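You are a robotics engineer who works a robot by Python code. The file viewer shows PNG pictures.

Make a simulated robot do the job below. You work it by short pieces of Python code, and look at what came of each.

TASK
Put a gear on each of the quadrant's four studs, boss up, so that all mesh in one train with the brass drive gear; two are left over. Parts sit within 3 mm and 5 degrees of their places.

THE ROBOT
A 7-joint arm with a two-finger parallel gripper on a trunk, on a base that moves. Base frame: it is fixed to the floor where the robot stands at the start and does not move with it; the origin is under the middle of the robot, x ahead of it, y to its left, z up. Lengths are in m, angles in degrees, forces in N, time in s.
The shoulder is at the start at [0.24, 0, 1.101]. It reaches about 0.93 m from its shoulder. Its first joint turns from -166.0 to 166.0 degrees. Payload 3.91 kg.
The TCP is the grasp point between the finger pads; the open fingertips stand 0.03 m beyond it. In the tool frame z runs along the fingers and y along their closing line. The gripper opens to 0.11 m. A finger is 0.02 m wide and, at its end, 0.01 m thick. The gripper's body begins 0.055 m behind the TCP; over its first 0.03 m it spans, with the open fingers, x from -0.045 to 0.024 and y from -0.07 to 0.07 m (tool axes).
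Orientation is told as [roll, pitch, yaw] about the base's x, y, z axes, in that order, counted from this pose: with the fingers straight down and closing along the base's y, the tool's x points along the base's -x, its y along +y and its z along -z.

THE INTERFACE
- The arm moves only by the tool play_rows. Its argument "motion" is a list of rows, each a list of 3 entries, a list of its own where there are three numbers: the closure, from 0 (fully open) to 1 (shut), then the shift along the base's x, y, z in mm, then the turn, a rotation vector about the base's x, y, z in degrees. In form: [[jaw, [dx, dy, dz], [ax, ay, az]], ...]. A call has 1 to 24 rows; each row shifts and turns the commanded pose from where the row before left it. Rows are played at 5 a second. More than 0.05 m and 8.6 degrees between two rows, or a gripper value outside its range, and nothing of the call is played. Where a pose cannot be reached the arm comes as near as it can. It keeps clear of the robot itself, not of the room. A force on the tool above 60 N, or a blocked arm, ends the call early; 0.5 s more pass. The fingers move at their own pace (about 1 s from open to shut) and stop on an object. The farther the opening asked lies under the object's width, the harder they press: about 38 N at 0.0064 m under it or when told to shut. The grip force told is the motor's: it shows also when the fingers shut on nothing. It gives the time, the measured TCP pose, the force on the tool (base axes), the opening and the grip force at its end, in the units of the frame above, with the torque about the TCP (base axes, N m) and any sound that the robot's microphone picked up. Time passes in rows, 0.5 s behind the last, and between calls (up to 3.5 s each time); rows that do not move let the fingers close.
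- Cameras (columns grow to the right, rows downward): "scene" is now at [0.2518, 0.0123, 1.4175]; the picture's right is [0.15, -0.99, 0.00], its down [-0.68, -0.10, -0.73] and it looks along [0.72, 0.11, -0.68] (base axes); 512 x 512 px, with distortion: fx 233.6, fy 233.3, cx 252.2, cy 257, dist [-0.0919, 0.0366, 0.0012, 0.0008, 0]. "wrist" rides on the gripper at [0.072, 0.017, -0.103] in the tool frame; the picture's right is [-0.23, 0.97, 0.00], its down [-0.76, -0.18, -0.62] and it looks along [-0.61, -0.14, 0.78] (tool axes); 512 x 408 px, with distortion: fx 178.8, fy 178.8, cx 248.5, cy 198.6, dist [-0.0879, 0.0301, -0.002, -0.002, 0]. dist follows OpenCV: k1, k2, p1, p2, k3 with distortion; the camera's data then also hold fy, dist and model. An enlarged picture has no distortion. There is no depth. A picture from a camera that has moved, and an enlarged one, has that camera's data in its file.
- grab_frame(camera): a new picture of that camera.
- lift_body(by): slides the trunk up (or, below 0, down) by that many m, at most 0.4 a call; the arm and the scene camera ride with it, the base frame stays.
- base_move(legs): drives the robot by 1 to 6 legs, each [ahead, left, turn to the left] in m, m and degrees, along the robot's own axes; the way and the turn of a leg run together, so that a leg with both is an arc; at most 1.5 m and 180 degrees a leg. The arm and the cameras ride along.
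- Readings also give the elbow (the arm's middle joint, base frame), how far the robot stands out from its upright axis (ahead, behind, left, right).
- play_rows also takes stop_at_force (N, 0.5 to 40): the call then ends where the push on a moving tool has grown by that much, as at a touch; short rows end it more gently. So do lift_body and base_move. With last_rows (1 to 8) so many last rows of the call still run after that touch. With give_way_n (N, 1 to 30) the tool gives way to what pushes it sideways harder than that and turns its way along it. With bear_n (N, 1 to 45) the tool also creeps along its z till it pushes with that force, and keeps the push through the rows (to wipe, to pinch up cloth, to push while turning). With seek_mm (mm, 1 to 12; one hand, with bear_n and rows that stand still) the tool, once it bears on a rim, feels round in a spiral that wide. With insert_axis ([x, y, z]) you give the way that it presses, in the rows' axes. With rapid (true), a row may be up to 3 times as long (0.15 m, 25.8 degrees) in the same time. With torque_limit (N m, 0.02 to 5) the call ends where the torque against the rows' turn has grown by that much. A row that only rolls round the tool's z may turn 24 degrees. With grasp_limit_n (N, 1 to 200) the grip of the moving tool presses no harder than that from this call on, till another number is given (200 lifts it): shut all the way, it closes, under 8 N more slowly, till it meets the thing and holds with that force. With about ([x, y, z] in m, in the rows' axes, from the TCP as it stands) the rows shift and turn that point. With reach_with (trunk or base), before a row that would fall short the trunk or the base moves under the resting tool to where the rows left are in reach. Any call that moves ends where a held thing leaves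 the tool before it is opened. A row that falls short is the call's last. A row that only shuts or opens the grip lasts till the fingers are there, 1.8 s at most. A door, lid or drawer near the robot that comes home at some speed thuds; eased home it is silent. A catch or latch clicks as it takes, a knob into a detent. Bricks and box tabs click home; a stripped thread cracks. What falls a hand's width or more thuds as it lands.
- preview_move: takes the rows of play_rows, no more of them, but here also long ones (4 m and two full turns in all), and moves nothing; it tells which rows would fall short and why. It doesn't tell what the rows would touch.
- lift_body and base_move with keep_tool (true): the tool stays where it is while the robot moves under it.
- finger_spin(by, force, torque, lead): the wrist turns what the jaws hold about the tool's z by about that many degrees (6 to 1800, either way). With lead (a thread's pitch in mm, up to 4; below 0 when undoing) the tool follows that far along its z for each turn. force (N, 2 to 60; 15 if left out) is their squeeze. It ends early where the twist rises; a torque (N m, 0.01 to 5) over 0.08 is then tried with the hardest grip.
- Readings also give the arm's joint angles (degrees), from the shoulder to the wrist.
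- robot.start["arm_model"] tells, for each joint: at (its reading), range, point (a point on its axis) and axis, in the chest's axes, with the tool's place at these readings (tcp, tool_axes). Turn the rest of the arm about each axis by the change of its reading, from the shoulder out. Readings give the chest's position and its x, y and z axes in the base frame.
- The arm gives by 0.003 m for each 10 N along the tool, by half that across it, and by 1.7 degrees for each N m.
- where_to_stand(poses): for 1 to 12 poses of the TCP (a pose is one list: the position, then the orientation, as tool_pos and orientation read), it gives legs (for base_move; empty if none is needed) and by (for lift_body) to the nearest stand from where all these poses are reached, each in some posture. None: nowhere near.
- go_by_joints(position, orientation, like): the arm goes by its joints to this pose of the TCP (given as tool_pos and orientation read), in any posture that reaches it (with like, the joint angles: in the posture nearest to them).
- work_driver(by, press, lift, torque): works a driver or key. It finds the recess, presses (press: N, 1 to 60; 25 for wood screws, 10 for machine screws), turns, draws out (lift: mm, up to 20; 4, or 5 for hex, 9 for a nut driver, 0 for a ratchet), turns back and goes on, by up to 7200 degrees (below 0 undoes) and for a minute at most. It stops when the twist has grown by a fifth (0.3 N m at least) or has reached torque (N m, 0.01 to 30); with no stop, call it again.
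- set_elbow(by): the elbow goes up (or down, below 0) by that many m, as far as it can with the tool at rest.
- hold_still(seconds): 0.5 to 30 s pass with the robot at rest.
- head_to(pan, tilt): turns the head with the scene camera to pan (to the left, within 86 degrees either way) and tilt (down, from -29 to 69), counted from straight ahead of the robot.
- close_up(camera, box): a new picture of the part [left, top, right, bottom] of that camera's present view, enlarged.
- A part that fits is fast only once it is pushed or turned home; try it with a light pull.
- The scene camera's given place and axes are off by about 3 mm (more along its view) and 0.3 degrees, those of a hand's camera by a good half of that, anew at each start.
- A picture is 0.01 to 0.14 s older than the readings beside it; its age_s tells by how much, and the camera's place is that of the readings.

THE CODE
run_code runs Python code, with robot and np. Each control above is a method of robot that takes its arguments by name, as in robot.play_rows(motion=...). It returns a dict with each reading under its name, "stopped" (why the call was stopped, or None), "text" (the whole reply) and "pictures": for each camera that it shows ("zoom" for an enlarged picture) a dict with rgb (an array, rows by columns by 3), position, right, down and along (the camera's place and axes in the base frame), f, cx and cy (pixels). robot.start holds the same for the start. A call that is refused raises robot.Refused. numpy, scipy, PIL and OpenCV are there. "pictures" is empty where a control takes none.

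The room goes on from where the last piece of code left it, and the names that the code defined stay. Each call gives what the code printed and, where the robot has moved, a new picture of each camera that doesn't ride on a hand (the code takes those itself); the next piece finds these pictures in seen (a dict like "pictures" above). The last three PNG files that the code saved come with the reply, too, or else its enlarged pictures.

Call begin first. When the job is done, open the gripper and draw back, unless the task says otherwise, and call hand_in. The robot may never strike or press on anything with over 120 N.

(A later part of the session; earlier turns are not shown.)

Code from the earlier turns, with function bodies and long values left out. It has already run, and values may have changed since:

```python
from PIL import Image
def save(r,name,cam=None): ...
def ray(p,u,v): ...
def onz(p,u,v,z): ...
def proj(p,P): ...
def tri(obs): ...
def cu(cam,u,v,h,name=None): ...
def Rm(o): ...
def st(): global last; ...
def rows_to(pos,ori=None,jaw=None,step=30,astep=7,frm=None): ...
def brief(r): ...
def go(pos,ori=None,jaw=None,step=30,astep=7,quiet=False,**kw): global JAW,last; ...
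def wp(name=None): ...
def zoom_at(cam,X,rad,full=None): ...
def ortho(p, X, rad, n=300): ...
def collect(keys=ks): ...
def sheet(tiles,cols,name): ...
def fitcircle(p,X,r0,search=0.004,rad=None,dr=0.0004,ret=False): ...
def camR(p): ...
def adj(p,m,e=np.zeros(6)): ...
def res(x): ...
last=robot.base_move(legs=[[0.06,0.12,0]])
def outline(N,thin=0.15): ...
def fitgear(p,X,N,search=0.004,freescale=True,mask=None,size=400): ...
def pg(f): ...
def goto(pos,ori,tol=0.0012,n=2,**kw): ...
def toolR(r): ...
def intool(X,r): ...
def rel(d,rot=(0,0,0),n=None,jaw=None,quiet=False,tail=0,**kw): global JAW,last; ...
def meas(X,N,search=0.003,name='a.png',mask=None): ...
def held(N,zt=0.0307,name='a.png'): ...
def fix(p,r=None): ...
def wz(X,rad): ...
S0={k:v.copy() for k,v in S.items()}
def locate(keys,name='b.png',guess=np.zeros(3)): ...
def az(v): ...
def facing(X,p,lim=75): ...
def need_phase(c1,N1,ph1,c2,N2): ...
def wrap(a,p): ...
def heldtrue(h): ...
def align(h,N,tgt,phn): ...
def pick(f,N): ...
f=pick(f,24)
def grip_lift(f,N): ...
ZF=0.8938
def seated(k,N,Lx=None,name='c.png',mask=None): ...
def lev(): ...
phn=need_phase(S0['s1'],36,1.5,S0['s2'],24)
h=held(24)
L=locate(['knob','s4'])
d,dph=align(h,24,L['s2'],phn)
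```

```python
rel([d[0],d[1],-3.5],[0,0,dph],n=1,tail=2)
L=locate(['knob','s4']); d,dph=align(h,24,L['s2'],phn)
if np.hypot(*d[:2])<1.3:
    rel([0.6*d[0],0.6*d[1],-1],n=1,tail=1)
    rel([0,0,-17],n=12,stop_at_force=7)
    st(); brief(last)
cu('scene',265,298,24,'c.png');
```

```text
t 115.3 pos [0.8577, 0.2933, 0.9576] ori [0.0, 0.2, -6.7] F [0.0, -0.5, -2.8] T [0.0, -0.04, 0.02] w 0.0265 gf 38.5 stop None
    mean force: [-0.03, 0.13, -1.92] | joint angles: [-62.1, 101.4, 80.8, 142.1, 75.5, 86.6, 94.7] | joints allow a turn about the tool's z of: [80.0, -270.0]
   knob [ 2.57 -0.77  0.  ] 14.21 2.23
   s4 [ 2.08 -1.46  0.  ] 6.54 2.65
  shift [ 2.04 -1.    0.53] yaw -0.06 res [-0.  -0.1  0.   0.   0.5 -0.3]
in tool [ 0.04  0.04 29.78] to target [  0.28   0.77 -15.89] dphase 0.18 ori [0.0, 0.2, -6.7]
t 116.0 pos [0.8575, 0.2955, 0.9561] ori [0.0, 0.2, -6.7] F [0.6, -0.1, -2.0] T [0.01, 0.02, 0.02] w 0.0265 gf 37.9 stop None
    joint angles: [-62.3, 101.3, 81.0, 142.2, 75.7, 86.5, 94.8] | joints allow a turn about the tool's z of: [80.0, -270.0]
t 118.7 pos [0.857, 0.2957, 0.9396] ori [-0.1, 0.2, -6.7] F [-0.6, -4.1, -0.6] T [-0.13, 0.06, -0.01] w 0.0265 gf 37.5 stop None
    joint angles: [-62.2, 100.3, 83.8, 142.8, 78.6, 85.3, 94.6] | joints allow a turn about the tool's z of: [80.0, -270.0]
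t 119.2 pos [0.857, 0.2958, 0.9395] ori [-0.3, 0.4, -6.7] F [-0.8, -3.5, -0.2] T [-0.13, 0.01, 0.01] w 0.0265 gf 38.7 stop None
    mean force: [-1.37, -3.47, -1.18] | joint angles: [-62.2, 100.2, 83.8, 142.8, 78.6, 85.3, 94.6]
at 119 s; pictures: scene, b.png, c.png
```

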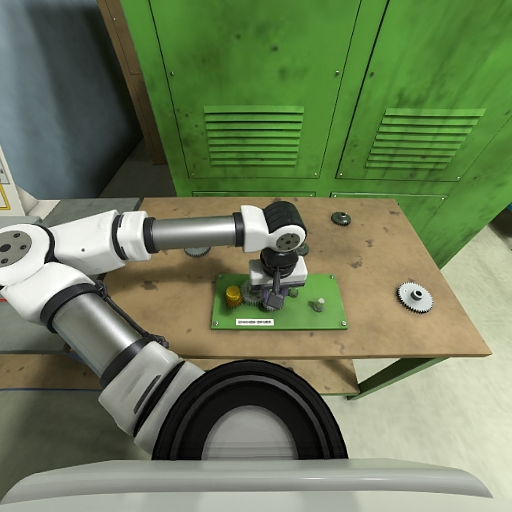

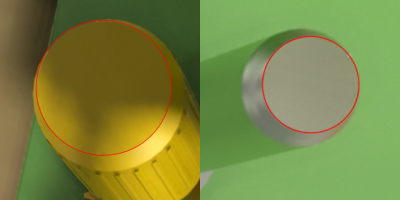

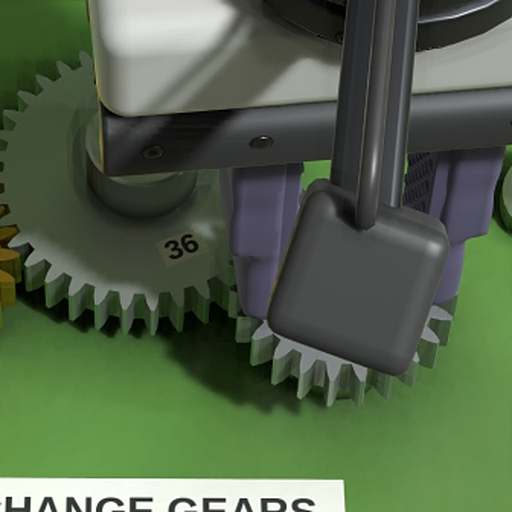

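```python
rel([-0.3,-0.8,-1],n=1,tail=2)
rel([0,0,-20],n=20,stop_at_force=7)
st(); brief(last)
X=np.array([*((S0['s1']*0.4+S0['s2']*0.6)[:2]),ZF]); p=wz(X,0.04); Image.fromarray(p['rgb']).save('a.png')
```

```text
t 119.9 pos [0.8566, 0.2957, 0.9381] ori [0.0, 0.2, -6.8] F [0.1, -0.1, -1.5] T [0.01, -0.01, 0.0] w 0.0265 gf 37.7 stop None
    mean force: [-0.13, -0.93, -1.66] | joint angles: [-62.0, 100.3, 84.1, 142.8, 78.8, 85.3, 94.3] | joints allow a turn about the tool's z of: [80.0, -270.0]
t 124.1 pos [0.8562, 0.2952, 0.9228] ori [0.0, 0.1, -6.8] F [-0.8, -0.6, 0.9] T [0.01, 0.02, -0.02] w 0.0265 gf 38.2 stop stopped in row 18: the force on the tool changed by as much as was asked; the commanded pose now lies on the row's line, as far along as the tool got
    joint angles: [-61.6, 99.5, 86.9, 143.1, 81.6, 84.2, 93.9] | joints allow a turn about the tool's z of: [80.0, -270.0] | stopped in row 18: the force on the tool changed by as much as was asked; the commanded pose now lies on the row's line, as far along as the tool got
t 124.6 pos [0.8562, 0.2952, 0.9228] ori [0.0, 0.1, -6.8] F [0.1, 0.2, 0.2] T [-0.02, -0.02, -0.02] w 0.0265 gf 38.0 stop None
    mean force: [-0.16, -0.16, -0.15] | joint angles: [-61.6, 99.5, 86.9, 143.1, 81.6, 84.2, 93.9]
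at 125 s; pictures: scene, a.png
```

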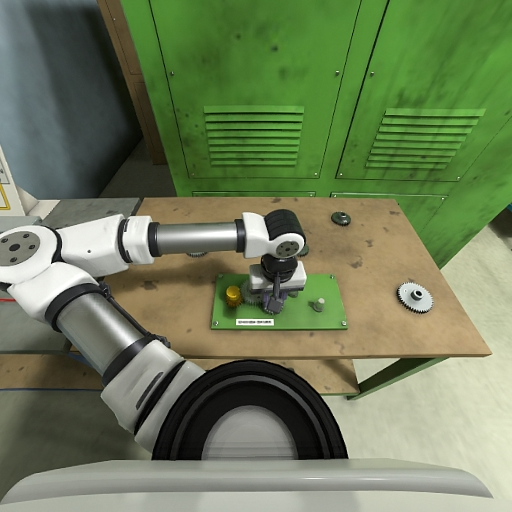

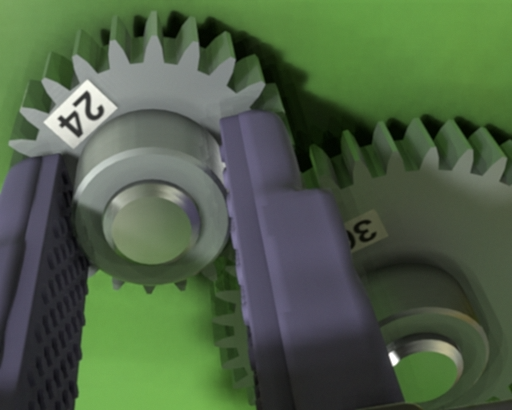

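```python
rel([0,0,0],jaw=0.66,tail=2)
rel([0,0,25],n=4); rel([0,0,50])
go([0.91,0.24,1.0],[0,0,-10],step=20); st()
g2=seated('s2',24)
cF=np.array([0.8055,-0.091,0.874])
print(robot.preview_move(motion=rows_to([cF[0],cF[1],1.0],[0,0,-30]))['text'])
go([cF[0],cF[1],1.0],[0,0,-30],jaw=0.6,step=25)
goto([cF[0],cF[1],0.94],[0,0,-30],step=15)
f=meas(cF,44,search=0.006)
```

```text
t 125.5 pos [0.8587, 0.295, 0.9236] ori [0.0, 0.1, -6.8] F [-0.6, -0.1, -0.5] T [0.03, 0.01, 0.01] w 0.0375 gf 0.1 stop None
    mean force: [-0.46, 0.06, 0.04] | joint angles: [-61.5, 99.5, 86.9, 142.9, 81.6, 84.2, 94.0] | joints allow a turn about the tool's z of: [80.0, -270.0]
t 126.7 pos [0.8571, 0.2943, 0.9491] ori [0.0, 0.1, -6.8] F [0.6, 0.1, -0.3] T [0.01, 0.02, 0.02] w 0.0375 gf 0.0 stop None
    joint angles: [-62.1, 101.0, 82.2, 142.4, 76.9, 86.0, 94.6] | joints allow a turn about the tool's z of: [80.0, -270.0]
t 128.1 pos [0.8568, 0.2955, 0.9973] ori [0.0, 0.2, -6.8] F [0.3, -0.6, -0.1] T [0.0, 0.03, 0.01] w 0.0375 gf 0.0 stop None
    joint angles: [-62.8, 103.5, 73.7, 140.3, 68.7, 89.7, 95.9] | joints allow a turn about the tool's z of: [80.0, -100.0]
t 129.3 pos [0.9087, 0.2396, 1.0008] ori [0.0, 0.3, -9.6] F [0.8, -0.2, 0.0] T [0.03, 0.05, 0.05] w 0.0375 gf 0.0 stop None
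    joint angles: [-50.8, 104.5, 78.6, 127.8, 71.4, 90.0, 99.7] | joints allow a turn about the tool's z of: [70.0, -280.0]
c [855.77 295.52 893.8 ] ph 9.16 scale 1.0016 score 4.38
   vs stud [-0.02  0.4   0.  ]
every row is in reach
t 133.1 pos [0.8085, -0.0912, 0.9992] ori [0.4, 0.0, -30.2] F [0.3, 0.2, 0.7] T [0.02, 0.03, 0.01] w 0.0447 gf 0.0 stop None
    joint angles: [8.0, 105.5, 89.7, 90.8, 74.4, 90.5, 99.8] | joints allow a turn about the tool's z of: [70.0, -280.0]
t 135.7 pos [0.8054, -0.0913, 0.9389] ori [0.2, 0.1, -29.8] F [-1.3, 0.2, 0.4] T [-0.03, 0.01, -0.01] w 0.0447 gf 0.1 stop None
    mean force: [-0.11, -0.18, 0.14] | joint angles: [8.0, 101.3, 94.0, 93.3, 78.9, 85.6, 97.7]
c [803.64 -89.95 874.  ] ph 7.02 scale 0.9972 score 3.64
   tool [0.8055, -0.0912, 0.939] [0.2, 0.1, -29.8] off [ -1.86   1.25 -65.  ] intool [ 2.12 -0.07 65.  ]
at 136 s; pictures: scene, c.png, a.png
```

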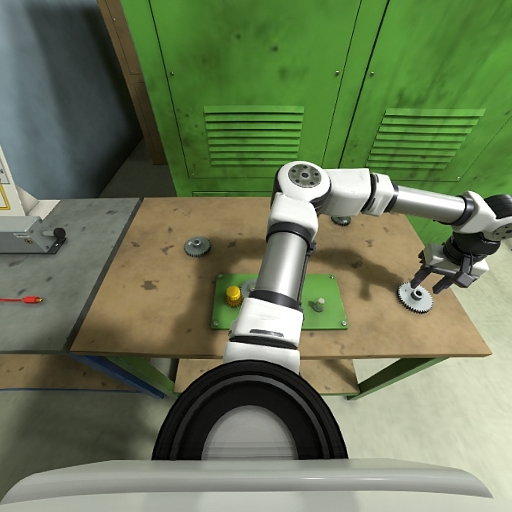

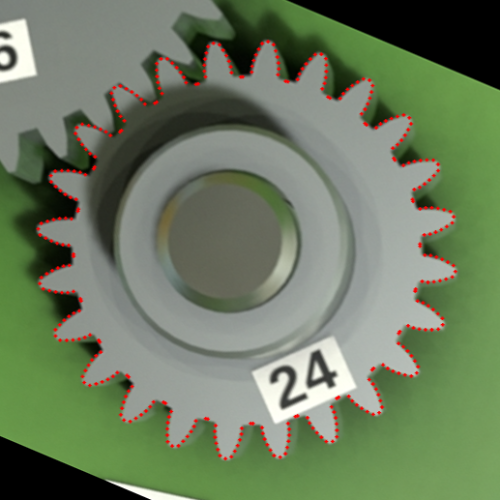

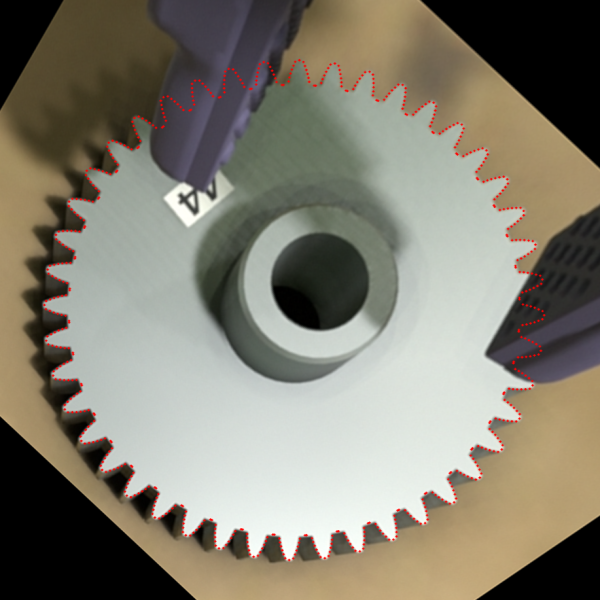

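```python
f=pick(f,44)
```

```text
t 137.5 pos [0.8035, -0.0895, 0.9133] ori [0.2, 0.1, -29.8] F [0.1, -0.3, 1.0] T [0.02, 0.03, -0.01] w 0.0395 gf 0.1 stop None
    mean force: [-0.17, 0.04, -0.42] | joint angles: [8.1, 99.5, 96.0, 94.3, 80.9, 83.7, 96.9] | joints allow a turn about the tool's z of: [70.0, -280.0]
c [804.52 -90.04 874.  ] ph 6.96 scale 1.0018 score 3.39
   tool [0.8037, -0.0895, 0.9134] [0.2, 0.1, -29.8] off [  0.82  -0.54 -39.4 ] intool [-1.04 -0.2  39.4 ]
t 139.4 pos [0.8032, -0.0909, 0.9027] ori [0.2, 0.1, -29.8] F [0.5, 0.3, 0.4] T [0.02, -0.02, -0.02] w 0.0395 gf 0.0 stop None
    mean force: [-0.33, 0.28, -0.18] | joint angles: [8.3, 98.8, 96.7, 94.1, 81.7, 83.0, 96.9] | joints allow a turn about the tool's z of: [70.0, -280.0]
c [803.41 -90.24 874.  ] ph 7.01 scale 0.9954 score 3.25
   tool [0.8033, -0.0909, 0.9027] [0.2, 0.1, -29.8] off [  0.11   0.66 -28.7 ] intool [ 0.18  0.52 28.7 ]
at 140 s; pictures: scene, a.png
```

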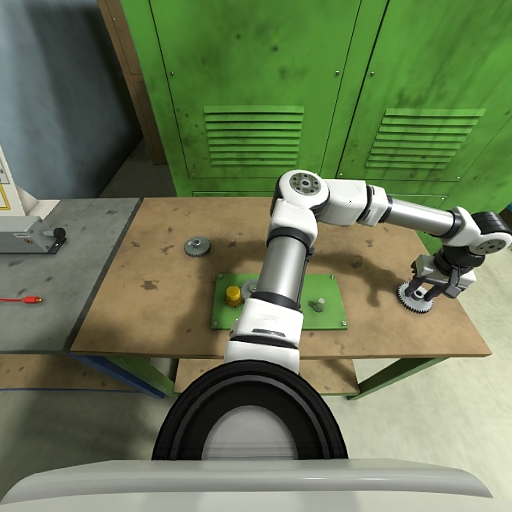

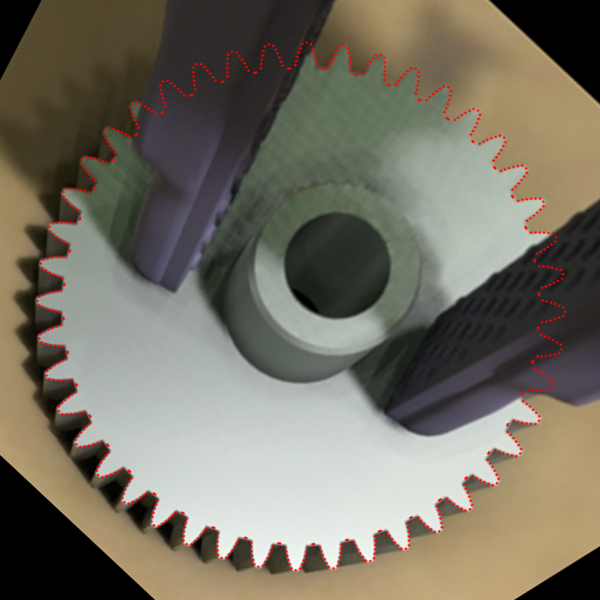

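```python
def grip_lift(f,N):
    zt=intool(heldtrue(f),f['r'])[2]*1000; print('face in tool',zt)
    rel([0.7*f['off'][0],0.7*f['off'][1],29.9-zt],n=1,tail=1)
    rel([0,0,0],jaw=0.71,tail=1)
    rel([0,0,0],jaw=1.0,tail=3)
    rel([0,0,10],n=4); rel([0,0,85],tail=2)
    h=held(N); print('true',intool(heldtrue(h),h['r'])*1000); return h
h=grip_lift(f,44)
if last['grip_width']>0.024:
    go([S0['s3'][0],S0['s3'][1],0.998],[0,0,-30],step=18)
    goto([S0['s3'][0],S0['s3'][1],0.985],[0,0,-30],step=15)
    wp('w.png'); h=held(44); print('true',intool(heldtrue(h),h['r'])*1000)
```

```text
face in tool 29.308438335123835
t 140.7 pos [0.8021, -0.0894, 0.9031] ori [0.2, 0.1, -29.8] F [0.6, -0.3, -0.4] T [-0.02, -0.02, 0.03] w 0.0395 gf 0.0 stop None
    joint angles: [8.2, 98.9, 97.4, 94.3, 81.6, 82.3, 96.9] | joints allow a turn about the tool's z of: [70.0, -280.0]
t 141.4 pos [0.8022, -0.0893, 0.9032] ori [0.2, 0.1, -29.8] F [-0.2, -1.1, -1.0] T [-0.01, -0.02, 0.0] w 0.0325 gf 0.1 stop None
    mean force: [-0.1, -0.05, 0.2] | joint angles: [8.2, 98.9, 97.4, 94.3, 81.6, 82.3, 96.9] | joints allow a turn about the tool's z of: [70.0, -280.0]
t 142.8 pos [0.8021, -0.0894, 0.9032] ori [0.2, 0.1, -29.8] F [0.3, -0.2, 0.1] T [-0.04, -0.01, -0.03] w 0.0263 gf 37.2 stop None
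    mean force: [-0.02, -0.28, 0.1] | joint angles: [8.2, 98.9, 97.4, 94.4, 81.6, 82.2, 96.9] | joints allow a turn about the tool's z of: [70.0, -280.0]
t 144.1 pos [0.8046, -0.0908, 0.9134] ori [0.3, 0.2, -29.8] F [0.1, 0.7, -5.2] T [0.01, 0.03, 0.02] w 0.0263 gf 38.4 stop None
    joint angles: [8.2, 99.7, 96.5, 94.1, 80.7, 83.2, 97.1] | joints allow a turn about the tool's z of: [70.0, -280.0]
t 146.3 pos [0.8037, -0.0897, 0.9991] ori [0.2, 0.2, -29.8] F [0.4, -0.4, -6.0] T [-0.03, -0.01, 0.02] w 0.0263 gf 37.7 stop None
    mean force: [0.45, -0.02, -5.22] | joint angles: [7.9, 105.5, 90.1, 92.0, 74.5, 89.6, 98.5] | joints allow a turn about the tool's z of: [70.0, -270.0]
c [804.7  -90.42 968.4 ] ph 7.09 scale 1.0117 score 3.31
   tool [0.8037, -0.0897, 0.9991] [0.2, 0.2, -29.8] off [  1.    -0.72 -30.7 ] intool [-1.33 -0.24 30.7 ]
   phase in tool 4.16 bore top in tool [-1.21 -0.19 15.2 ] r 8.33
true [-0.4861 -0.0419 29.155 ]
t 151.6 pos [0.8813, 0.2323, 0.9952] ori [0.2, 0.1, -29.8] F [0.7, -0.4, -6.6] T [0.02, 0.0, -0.01] w 0.0263 gf 37.9 stop None
    joint angles: [-49.3, 102.4, 76.9, 131.9, 72.2, 91.4, 114.0] | joints allow a turn about the tool's z of: [60.0, -290.0]
t 153.6 pos [0.8817, 0.232, 0.9852] ori [0.0, 0.1, -30.1] F [0.6, -0.7, -6.3] T [0.0, 0.03, -0.03] w 0.0263 gf 38.2 stop None
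    mean force: [-0.12, 0.16, -6.24] | joint angles: [-49.4, 101.5, 78.5, 132.4, 73.6, 90.7, 114.3]
c [882.67 231.14 954.5 ] ph 6.86 scale 1.0123 score 3.21
   tool [0.8817, 0.232, 0.9852] [0.0, 0.1, -30.1] off [  0.97  -0.86 -30.7 ] intool [-1.32 -0.25 30.7 ]
   phase in tool 4.23 bore top in tool [-1.24 -0.19 15.2 ] r 8.33
true [-0.437  -0.0503 29.0799]
at 155 s; pictures: scene, w.png, a.png
```

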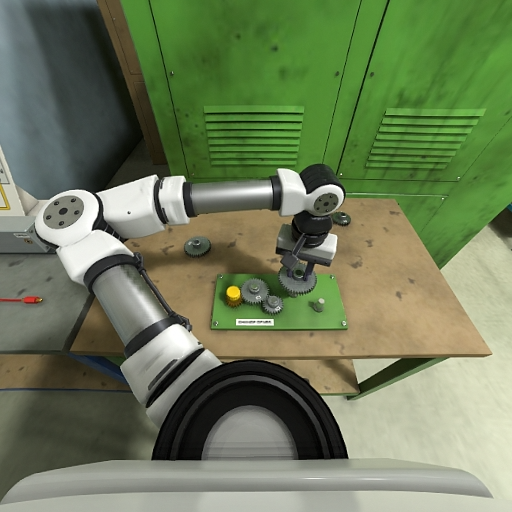

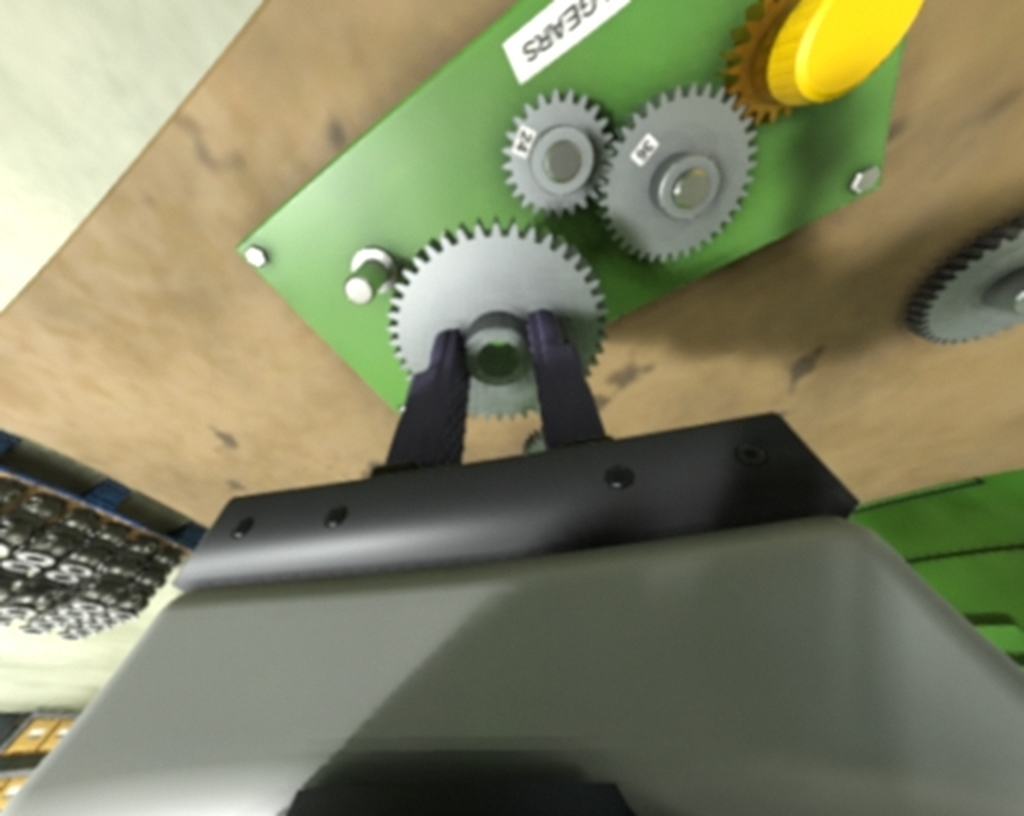

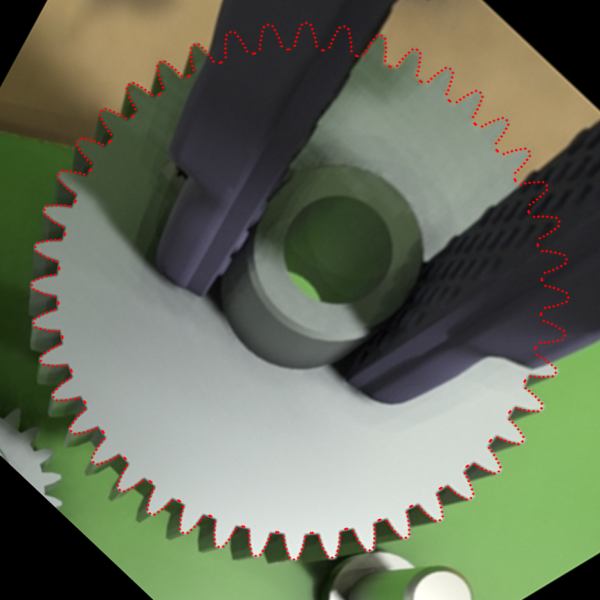

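```python
L=locate(['s1','s2','s4'])
g2=seated('s2',24,L)
phn=need_phase(L['s2'],24,g2['ph'],L['s3'],44); print(phn)
d,dph=align(h,44,L['s3'],phn)
rel([d[0],d[1],d[2]+18],lev()+[0,0,dph],n=6,tail=2)
h=held(44); L=locate(['s1','s2','s4']); g2=seated('s2',24,L); phn=need_phase(L['s2'],24,g2['ph'],L['s3'],44); d,dph=align(h,44,L['s3'],phn)
```

```text
s1 [ 0.8  -0.85  0.  ] 6.53 2.49
   s2 [ 0.68 -0.89  0.  ] 6.5 2.58
   s4 [ 0.59 -0.62  0.  ] 6.7 3.87
  shift [ 0.71 -0.81 -0.13] yaw -0.07 res [-0.7 -0.1  0.9 -0.3 -0.2  0.5 -0.1 -0.4]
c [856.76 293.96 893.8 ] ph 8.95 scale 1.0009 score 4.19
   vs stud [ 0.22 -0.36  0.  ]
1.3373794214603745
in tool [-0.44 -0.05 29.08] to target [  0.78  -0.64 -44.85] dphase 2.66 ori [0.0, 0.1, -30.1]
t 156.3 pos [0.8833, 0.2322, 0.9573] ori [0.2, -0.1, -27.4] F [0.1, 0.5, -5.5] T [0.01, -0.01, -0.02] w 0.0263 gf 38.0 stop None
    mean force: [-0.25, -0.22, -5.99] | joint angles: [-49.2, 100.2, 82.6, 133.5, 77.7, 88.4, 111.1] | joints allow a turn about the tool's z of: [60.0, -290.0]
c [884.54 231.38 926.7 ] ph 1.3 scale 1.0132 score 3.25
   tool [0.8833, 0.2322, 0.9575] [0.2, -0.1, -27.4] off [  1.24  -0.82 -30.8 ] intool [-1.42 -0.26 30.81]
   phase in tool 4.15 bore top in tool [-1.31 -0.21 15.3 ] r 8.36
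   s1 [ 0.63 -0.41  0.  ] 6.49 3.46
   s2 [ 0.89 -0.31  0.  ] 6.48 2.78
   s4 [1.19 0.59 0.  ] 6.5 3.87
  shift [ 1.15 -0.13 -1.02] yaw 0.04 res [-0.7 -0.1  0.9 -0.2 -0.4  0.5 -1.   0.2]
c [856.9  294.63 893.8 ] ph 9.03 scale 0.9958 score 4.14
   vs stud [-0.03 -0.37  0.  ]
in tool [-0.47 -0.04 29.06] to target [ -0.49  -0.18 -18.06] dphase 0.17 ori [0.2, -0.1, -27.4]
at 157 s; pictures: scene, a.png, b.png, c.png
```

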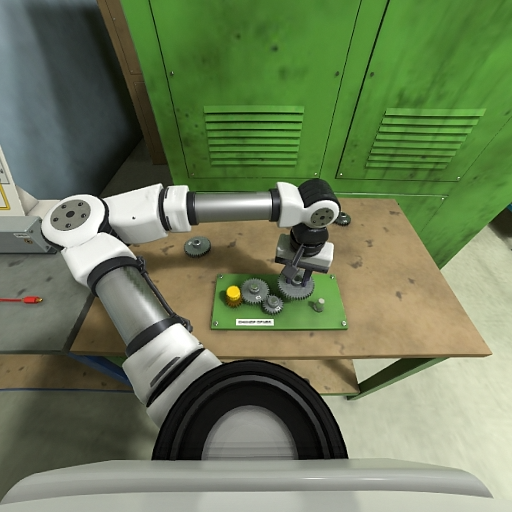

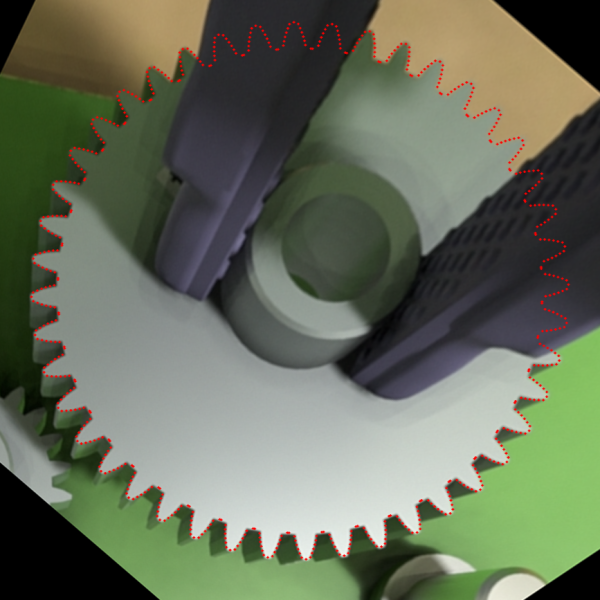

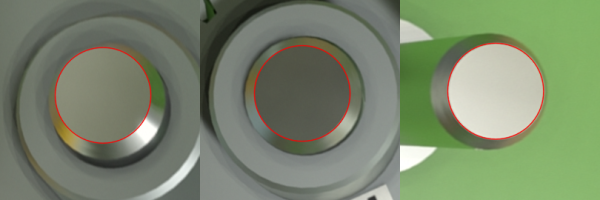

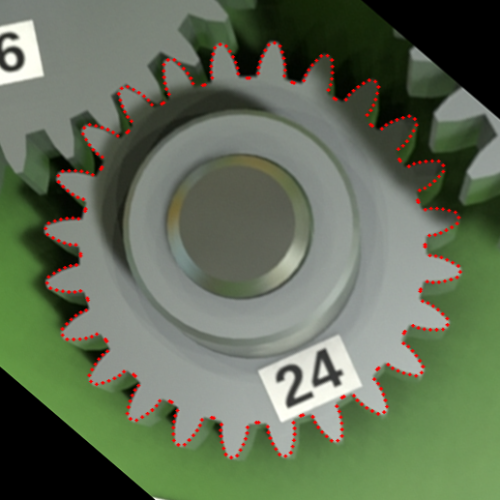

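```python
rel([d[0],d[1],-2.5],[0,0,dph],n=1,tail=1)
rel([0,0,-17],n=12,stop_at_force=7)
st(); brief(last)
cu('scene',290,292,26,'c.png');
```

```text
t 157.9 pos [0.8816, 0.2315, 0.9555] ori [0.1, -0.2, -27.0] F [-0.2, -0.5, -5.6] T [-0.02, 0.02, 0.01] w 0.0263 gf 37.9 stop None
    joint angles: [-48.9, 100.2, 82.9, 133.6, 78.0, 88.2, 110.4] | joints allow a turn about the tool's z of: [60.0, -290.0]
t 160.6 pos [0.8815, 0.2327, 0.9398] ori [0.5, 0.0, -27.0] F [0.5, 3.2, -4.7] T [0.13, 0.01, 0.04] w 0.0263 gf 38.0 stop None
    joint angles: [-48.6, 99.3, 85.5, 134.0, 80.3, 87.2, 110.1] | joints allow a turn about the tool's z of: [60.0, -290.0]
t 161.1 pos [0.8815, 0.2327, 0.9398] ori [0.4, 0.0, -27.0] F [-0.5, 3.6, -4.9] T [0.11, 0.01, -0.01] w 0.0263 gf 38.0 stop None
    mean force: [-0.56, 3.57, -4.64] | joint angles: [-48.6, 99.3, 85.5, 134.0, 80.3, 87.2, 110.1]
at 161 s; pictures: scene, c.png
```

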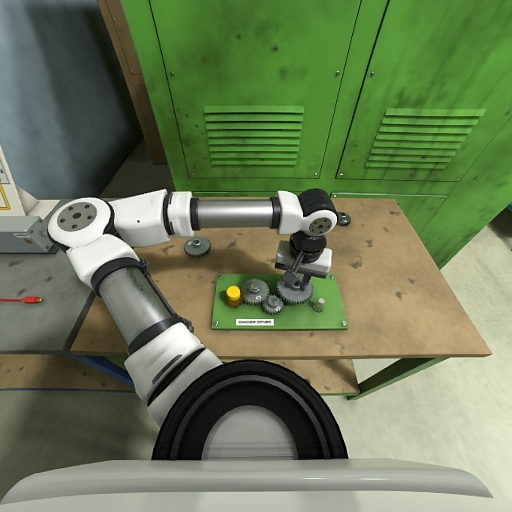

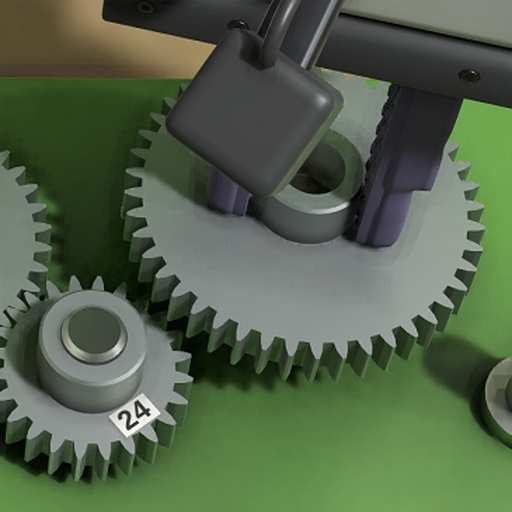

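```python
rel([-0.1,0.8,-1],n=1,tail=2)
rel([0,0,-21],n=21,stop_at_force=9)
st(); brief(last)
cu('scene',290,294,26,'c.png');
```

```text
t 161.8 pos [0.8806, 0.2327, 0.9377] ori [0.2, 0.0, -27.0] F [0.3, 0.4, -5.5] T [0.02, -0.01, 0.03] w 0.0263 gf 38.2 stop None
    mean force: [-0.63, 0.75, -6.06] | joint angles: [-48.8, 99.1, 85.7, 134.1, 80.7, 86.9, 110.1] | joints allow a turn about the tool's z of: [60.0, -290.0]
t 166.4 pos [0.8834, 0.2329, 0.9227] ori [0.2, -0.2, -26.9] F [-0.8, -0.1, -5.4] T [-0.01, 0.0, 0.01] w 0.0263 gf 37.6 stop stopped in row 21: the force on the tool changed by as much as was asked; the commanded pose now lies on the row's line, as far along as the tool got
    joint angles: [-48.7, 98.2, 88.0, 134.4, 82.9, 85.9, 109.9] | joints allow a turn about the tool's z of: [60.0, -280.0] | stopped in row 21: the force on the tool changed by as much as was asked; the commanded pose now lies on the row's line, as far along as the tool got
t 167.0 pos [0.8829, 0.233, 0.9227] ori [0.2, -0.2, -26.9] F [0.5, 0.0, -6.2] T [-0.01, -0.02, 0.0] w 0.0263 gf 38.0 stop None
    mean force: [0.8, 0.32, -5.73] | joint angles: [-48.7, 98.2, 88.0, 134.5, 82.9, 85.9, 109.7]
at 167 s; pictures: scene, c.png
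```

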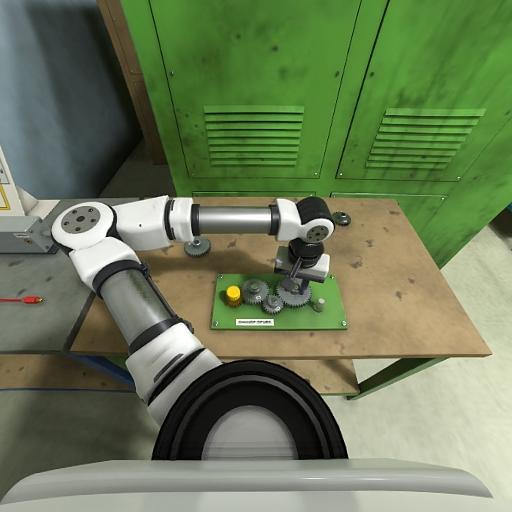

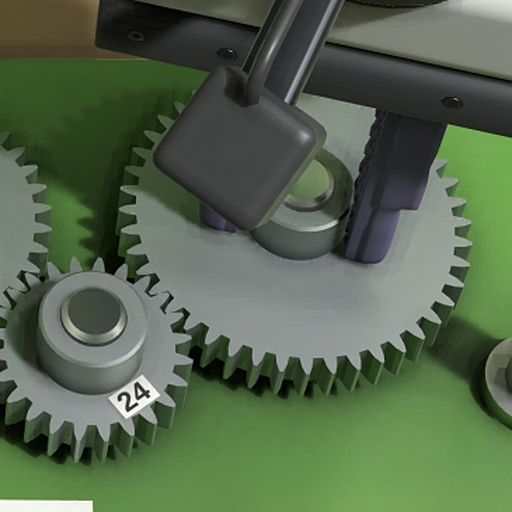

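```python
rel([0,0,0],jaw=0.64,tail=2)
rel([0,0,25],n=4); rel([0,0,50])
go([0.93,0.20,1.0],[0,0,-20],step=20); st()
g3=seated('s3',44)
cC=np.array([1.0352,0.161,0.874])
go([cC[0],cC[1],0.99],[0,0,-15],jaw=0.6,step=25)
goto([cC[0],cC[1],0.937],[0,0,-15],step=15)
f=meas(cC,28,search=0.004)
if np.hypot(*f['off'][:2])<4 and f['score']>2.8: f=pick(f,28)
```

```text
t 168.1 pos [0.8813, 0.2325, 0.9227] ori [0.2, -0.2, -26.9] F [0.0, 0.1, 0.5] T [0.0, -0.02, -0.02] w 0.0402 gf 0.0 stop None
    mean force: [0.17, -0.02, -1.18] | joint angles: [-48.7, 98.2, 88.0, 134.5, 83.0, 85.8, 109.8] | joints allow a turn about the tool's z of: [60.0, -280.0]
t 169.3 pos [0.8822, 0.2314, 0.947] ori [0.2, -0.2, -26.9] F [0.0, -0.4, -0.8] T [-0.01, 0.01, 0.01] w 0.0402 gf 0.1 stop None
    joint angles: [-49.0, 99.7, 84.3, 133.9, 79.3, 87.5, 110.3] | joints allow a turn about the tool's z of: [60.0, -290.0]
t 170.6 pos [0.8811, 0.2321, 0.9975] ori [0.2, -0.2, -26.9] F [-0.5, 0.1, 0.5] T [0.0, 0.01, -0.02] w 0.0402 gf 0.1 stop None
    joint angles: [-49.4, 102.7, 77.0, 131.9, 72.1, 91.1, 111.4] | joints allow a turn about the tool's z of: [60.0, -290.0]
t 171.6 pos [0.9308, 0.1997, 0.9986] ori [0.1, 0.4, -20.3] F [0.0, -0.6, -0.2] T [-0.02, 0.01, 0.01] w 0.0402 gf 0.1 stop None
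    joint angles: [-43.3, 103.5, 80.4, 121.0, 73.4, 91.3, 109.8] | joints allow a turn about the tool's z of: [60.0, -290.0]
c [882.   231.68 893.8 ] ph 1.86 scale 1.0004 score 4.44
   vs stud [-0.12 -0.28  0.  ]
t 173.6 pos [1.037, 0.16, 0.9896] ori [0.0, 0.0, -14.8] F [0.2, -1.0, -0.2] T [-0.01, -0.01, 0.0] w 0.0441 gf 0.0 stop None
    joint angles: [-33.5, 102.0, 86.1, 99.0, 77.4, 91.9, 117.2] | joints allow a turn about the tool's z of: [50.0, -290.0]
t 177.5 pos [1.0356, 0.1617, 0.9381] ori [-0.2, 0.0, -15.2] F [0.0, -0.8, 0.2] T [0.04, 0.01, 0.0] w 0.0441 gf 0.0 stop None
    mean force: [0.15, -0.16, -0.27] | joint angles: [-33.8, 98.4, 90.4, 101.1, 81.8, 87.9, 116.7]
c [1036.42  161.04  874.  ] ph 2.61 scale 0.999 score 3.87
   tool [1.0356, 0.1617, 0.9381] [-0.2, 0.0, -15.2] off [  0.82  -0.66 -64.1 ] intool [-0.96 -0.2  64.1 ]
t 179.4 pos [1.0347, 0.1602, 0.9102] ori [-0.2, 0.1, -15.2] F [-0.9, -0.4, 0.4] T [-0.03, -0.03, -0.02] w 0.0393 gf 0.0 stop None
    mean force: [-0.14, -0.13, -0.17] | joint angles: [-33.5, 96.5, 92.8, 101.2, 84.1, 85.9, 116.5] | joints allow a turn about the tool's z of: [50.0, -290.0]
c [1034.55  160.53  874.  ] ph 2.53 scale 0.9922 score 3.1
   tool [1.0348, 0.1601, 0.9104] [-0.2, 0.1, -15.2] off [ -0.25   0.43 -36.4 ] intool [ 0.29  0.47 36.4 ]
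t 181.6 pos [1.0344, 0.1626, 0.9055] ori [-0.2, 0.1, -15.2] F [0.1, 0.5, 0.2] T [0.0, -0.02, 0.0] w 0.0393 gf 0.0 stop None
    mean force: [0.28, 0.18, -0.2] | joint angles: [-33.7, 96.1, 93.2, 101.4, 84.6, 85.6, 116.5] | joints allow a turn about the tool's z of: [50.0, -290.0]
c [1034.57  161.74  874.  ] ph 2.5 scale 0.9944 score 2.94
   tool [1.0343, 0.1626, 0.9055] [-0.2, 0.1, -15.2] off [  0.27  -0.86 -31.5 ] intool [-0.54 -0.65 31.5 ]
at 182 s; pictures: scene, c.png, a.png
```

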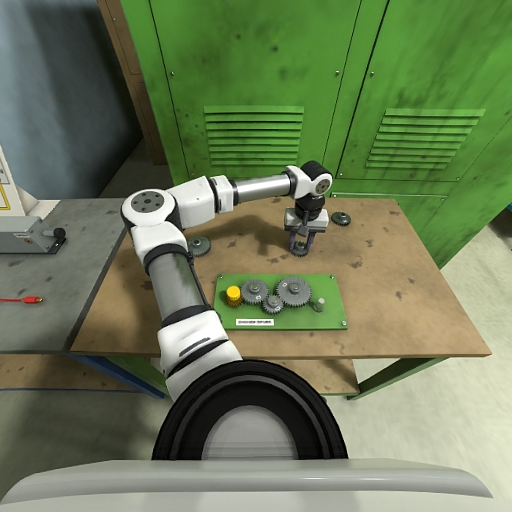

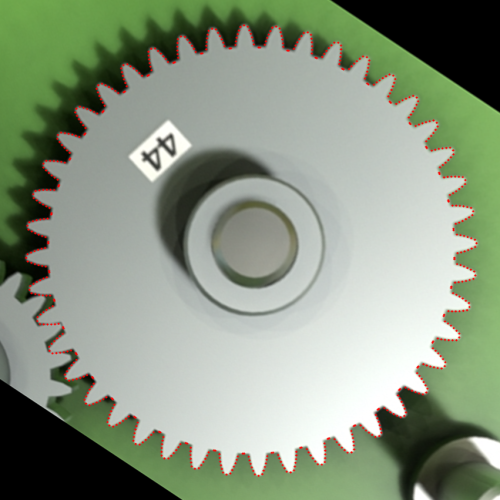

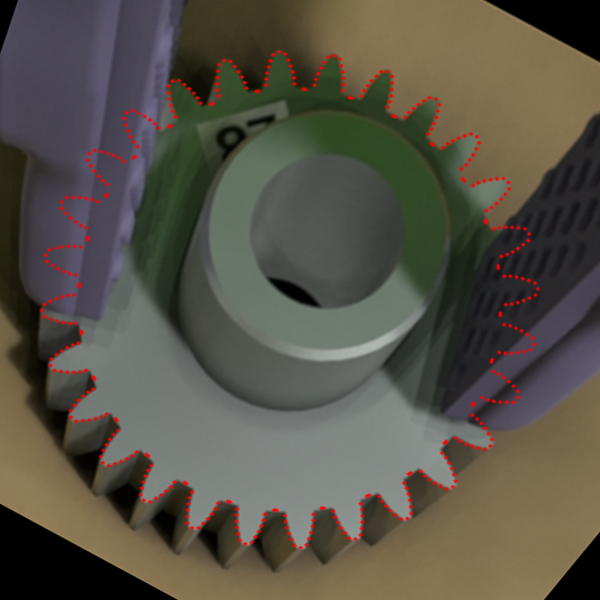

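```python
h=grip_lift(f,28)
if last['grip_width']>0.024:
    print(robot.preview_move(motion=rows_to([S0['s4'][0],S0['s4'][1],0.998],[0,0,-65])+[[1,[0,0,-78],[0,0,0]]])['text'])
    go([S0['s4'][0],S0['s4'][1],0.998],[0,0,-65],step=18)
    goto([S0['s4'][0],S0['s4'][1],0.985],[0,0,-65],step=15)
    wp('w.png'); h=held(28); print('true',intool(heldtrue(h),h['r'])*1000)
```

```text
face in tool 32.25598698528033
t 182.6 pos [1.035, 0.1607, 0.9028] ori [-0.2, 0.1, -15.2] F [-0.1, -0.4, -1.0] T [0.04, 0.03, 0.04] w 0.0393 gf 0.0 stop None
    joint angles: [-33.5, 96.0, 93.4, 101.4, 84.7, 85.4, 116.4] | joints allow a turn about the tool's z of: [50.0, -290.0]
t 183.6 pos [1.0351, 0.1607, 0.9027] ori [-0.2, 0.1, -15.2] F [-0.2, 0.2, -0.7] T [-0.01, -0.03, 0.04] w 0.0324 gf 0.0 stop None
    mean force: [-0.28, -0.01, -0.03] | joint angles: [-33.5, 96.0, 93.4, 101.3, 84.7, 85.4, 116.4] | joints allow a turn about the tool's z of: [50.0, -290.0]
t 185.0 pos [1.0351, 0.1607, 0.9027] ori [-0.2, 0.1, -15.2] F [0.9, -0.9, 0.8] T [-0.03, 0.03, 0.03] w 0.0265 gf 37.8 stop None
    mean force: [-0.02, 0.37, -0.12] | joint angles: [-33.5, 96.0, 93.4, 101.4, 84.7, 85.4, 116.4] | joints allow a turn about the tool's z of: [50.0, -290.0]
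t 186.2 pos [1.0341, 0.1618, 0.9133] ori [-0.2, 0.1, -15.2] F [-0.3, -0.9, -2.5] T [-0.01, 0.02, 0.03] w 0.0265 gf 37.5 stop None
    joint angles: [-33.5, 96.6, 92.6, 101.2, 84.0, 86.1, 116.5] | joints allow a turn about the tool's z of: [50.0, -290.0]
t 188.4 pos [1.0341, 0.1604, 0.9981] ori [-0.2, 0.1, -15.2] F [1.0, -0.6, -2.4] T [0.03, 0.02, 0.01] w 0.0265 gf 38.1 stop None
    mean force: [0.35, 0.14, -2.35] | joint angles: [-33.5, 102.7, 85.4, 98.9, 76.7, 92.4, 117.5] | joints allow a turn about the tool's z of: [50.0, -290.0]
c [1035.04  159.91  967.4 ] ph 2.53 scale 1.0025 score 2.93
   tool [1.0341, 0.1603, 0.998] [-0.2, 0.1, -15.2] off [  0.94  -0.39 -30.6 ] intool [-1.07 -0.03 30.59]
   phase in tool 4.87 bore top in tool [-0.87 -0.04 15.1 ] r 8.29
true [-0.886   0.0154 30.2624]
every row is in reach
t 192.3 pos [0.8291, 0.184, 0.9968] ori [0.4, -0.1, -64.9] F [0.7, 0.7, -2.1] T [0.07, 0.03, 0.01] w 0.0265 gf 38.2 stop None
    joint angles: [-38.3, 100.9, 75.1, 134.4, 72.2, 92.9, 135.5] | joints allow a turn about the tool's z of: [40.0, -310.0]
t 195.5 pos [0.8296, 0.1844, 0.9852] ori [0.1, 0.0, -65.1] F [0.2, 0.6, -1.2] T [-0.03, -0.01, -0.03] w 0.0265 gf 38.0 stop None
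    mean force: [0.06, 0.06, -2.45] | joint angles: [-38.2, 100.0, 77.0, 134.8, 73.9, 92.1, 135.6]
c [830.07 183.35 954.5 ] ph 4.06 scale 1.0067 score 2.87
   tool [0.8296, 0.1844, 0.9852] [0.1, 0.0, -65.1] off [  0.47  -1.05 -30.7 ] intool [-1.15 -0.07 30.7 ]
   phase in tool 4.88 bore top in tool [-0.94 -0.01 15.2 ] r 8.3
true [-0.6634  0.0383 29.8125]
at 197 s; pictures: scene, w.png, a.png
```

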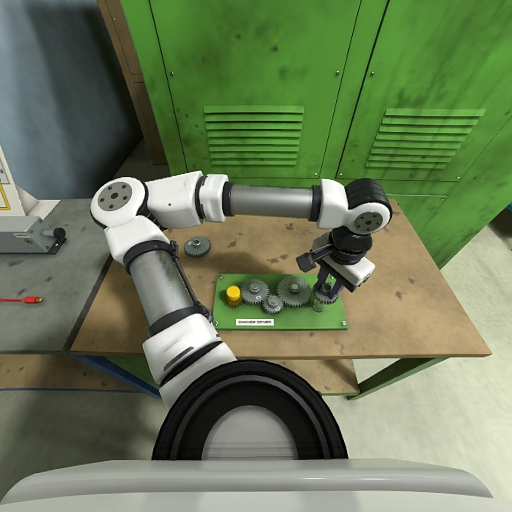

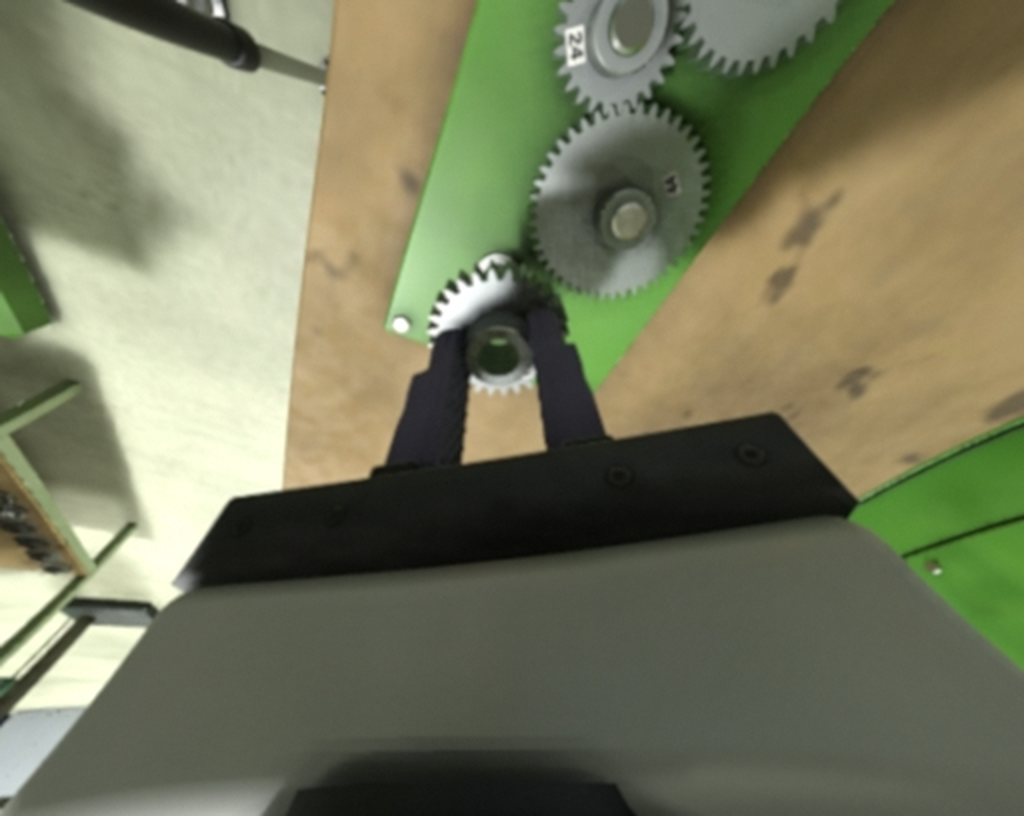

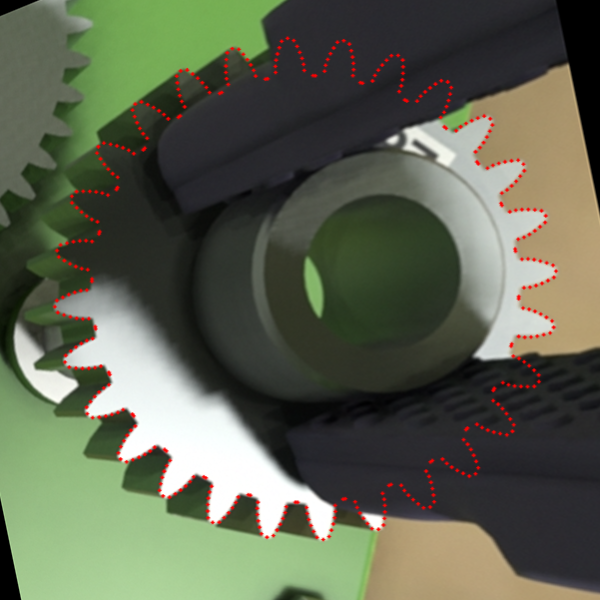

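```python
L=locate(['s3'])
g3=seated('s3',44,L)
phn=need_phase(L['s3'],44,g3['ph'],L['s4'],28); print(phn)
d,dph=align(h,28,L['s4'],phn)
rel([d[0],d[1],d[2]+18.5],lev()+[0,0,dph],n=6,tail=2)
h=held(28); L=locate(['s3']); g3=seated('s3',44,L); phn=need_phase(L['s3'],44,g3['ph'],L['s4'],28); d,dph=align(h,28,L['s4'],phn)
```

```text
s3 [0.45 1.27 0.  ] 6.48 2.77
  shift [0.45 1.27 0.  ] yaw 0.0 res [ 0. -0.  0.  0.]
c [882.07 233.16 893.8 ] ph 1.83 scale 0.9962 score 3.62
   vs stud [-0.5  -0.07  0.  ]
10.483740713877246
in tool [-0.66  0.04 29.81] to target [ -0.73   0.18 -43.99] dphase 6.42 ori [0.1, 0.0, -65.1]
t 198.2 pos [0.8271, 0.1837, 0.9603] ori [-0.2, -0.4, -58.6] F [-0.1, -0.4, -2.8] T [-0.02, 0.0, 0.01] w 0.0265 gf 37.9 stop None
    mean force: [-0.23, -0.23, -2.24] | joint angles: [-38.5, 98.8, 81.1, 136.2, 77.6, 89.4, 128.8] | joints allow a turn about the tool's z of: [40.0, -310.0]
c [828.56 183.65 929.71] ph 10.54 scale 0.9944 score 2.86
   tool [0.8284, 0.1839, 0.9585] [-0.2, -0.3, -58.7] off [  0.16  -0.25 -28.79] intool [-0.15  0.11 28.79]
   phase in tool 4.96 bore top in tool [ 0.24  0.22 13.29] r 8.2
   s3 [0.61 0.5  0.  ] 6.49 2.9
  shift [0.61 0.5  0.  ] yaw 0.0 res [ 0. -0.  0.  0.]
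c [882.16 232.42 893.8 ] ph 1.78 scale 0.9955 score 3.36
   vs stud [-0.57 -0.03  0.  ]
in tool [-0.55  0.02 29.54] to target [  0.7   -0.   -17.56] dphase 0.02 ori [-0.2, -0.3, -58.7]
at 199 s; pictures: scene, a.png, b.png, c.png
```

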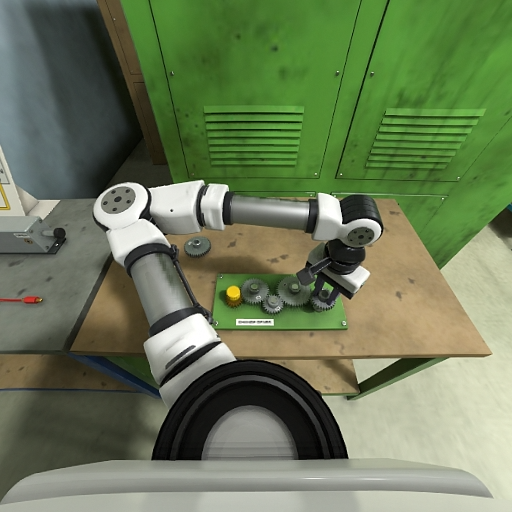

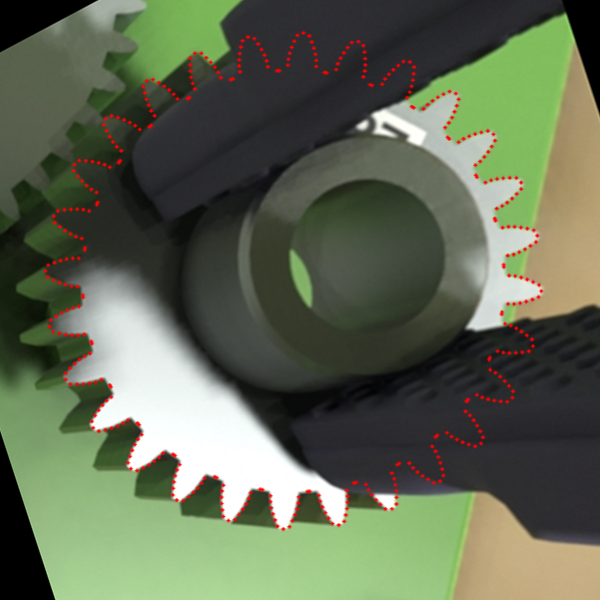

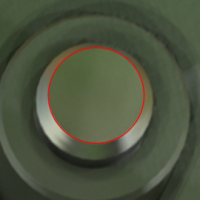

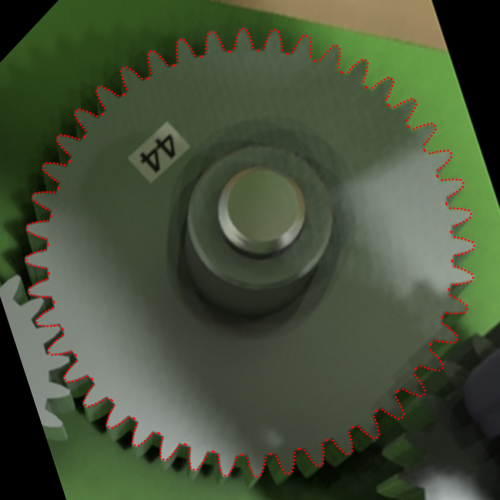

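```python
rel([d[0],d[1],-2],0.7*lev()+[0,0,dph],n=1,tail=1)
rel([0,0,-17],n=12,stop_at_force=7)
st(); brief(last)
cu('scene',310,298,26,'c.png');
```

```text
t 199.7 pos [0.8301, 0.1821, 0.9577] ori [0.2, 0.1, -58.8] F [0.4, 0.5, -2.5] T [-0.04, -0.01, 0.01] w 0.0265 gf 37.9 stop None
    joint angles: [-38.1, 98.9, 81.6, 135.9, 77.9, 89.5, 128.8] | joints allow a turn about the tool's z of: [40.0, -310.0]
t 202.4 pos [0.8307, 0.1844, 0.9409] ori [0.2, 0.2, -58.8] F [-0.6, 0.1, -2.5] T [0.02, 0.01, -0.02] w 0.0265 gf 38.3 stop None
    joint angles: [-38.0, 98.0, 84.1, 136.4, 80.3, 88.4, 128.6] | joints allow a turn about the tool's z of: [40.0, -300.0]
t 202.9 pos [0.8306, 0.1843, 0.941] ori [0.2, 0.1, -58.8] F [0.0, 0.1, -2.4] T [0.03, 0.0, -0.04] w 0.0265 gf 38.2 stop None
    mean force: [0.15, 0.35, -2.54] | joint angles: [-38.0, 98.0, 84.1, 136.4, 80.3, 88.4, 128.5]
at 203 s; pictures: scene, c.png
```

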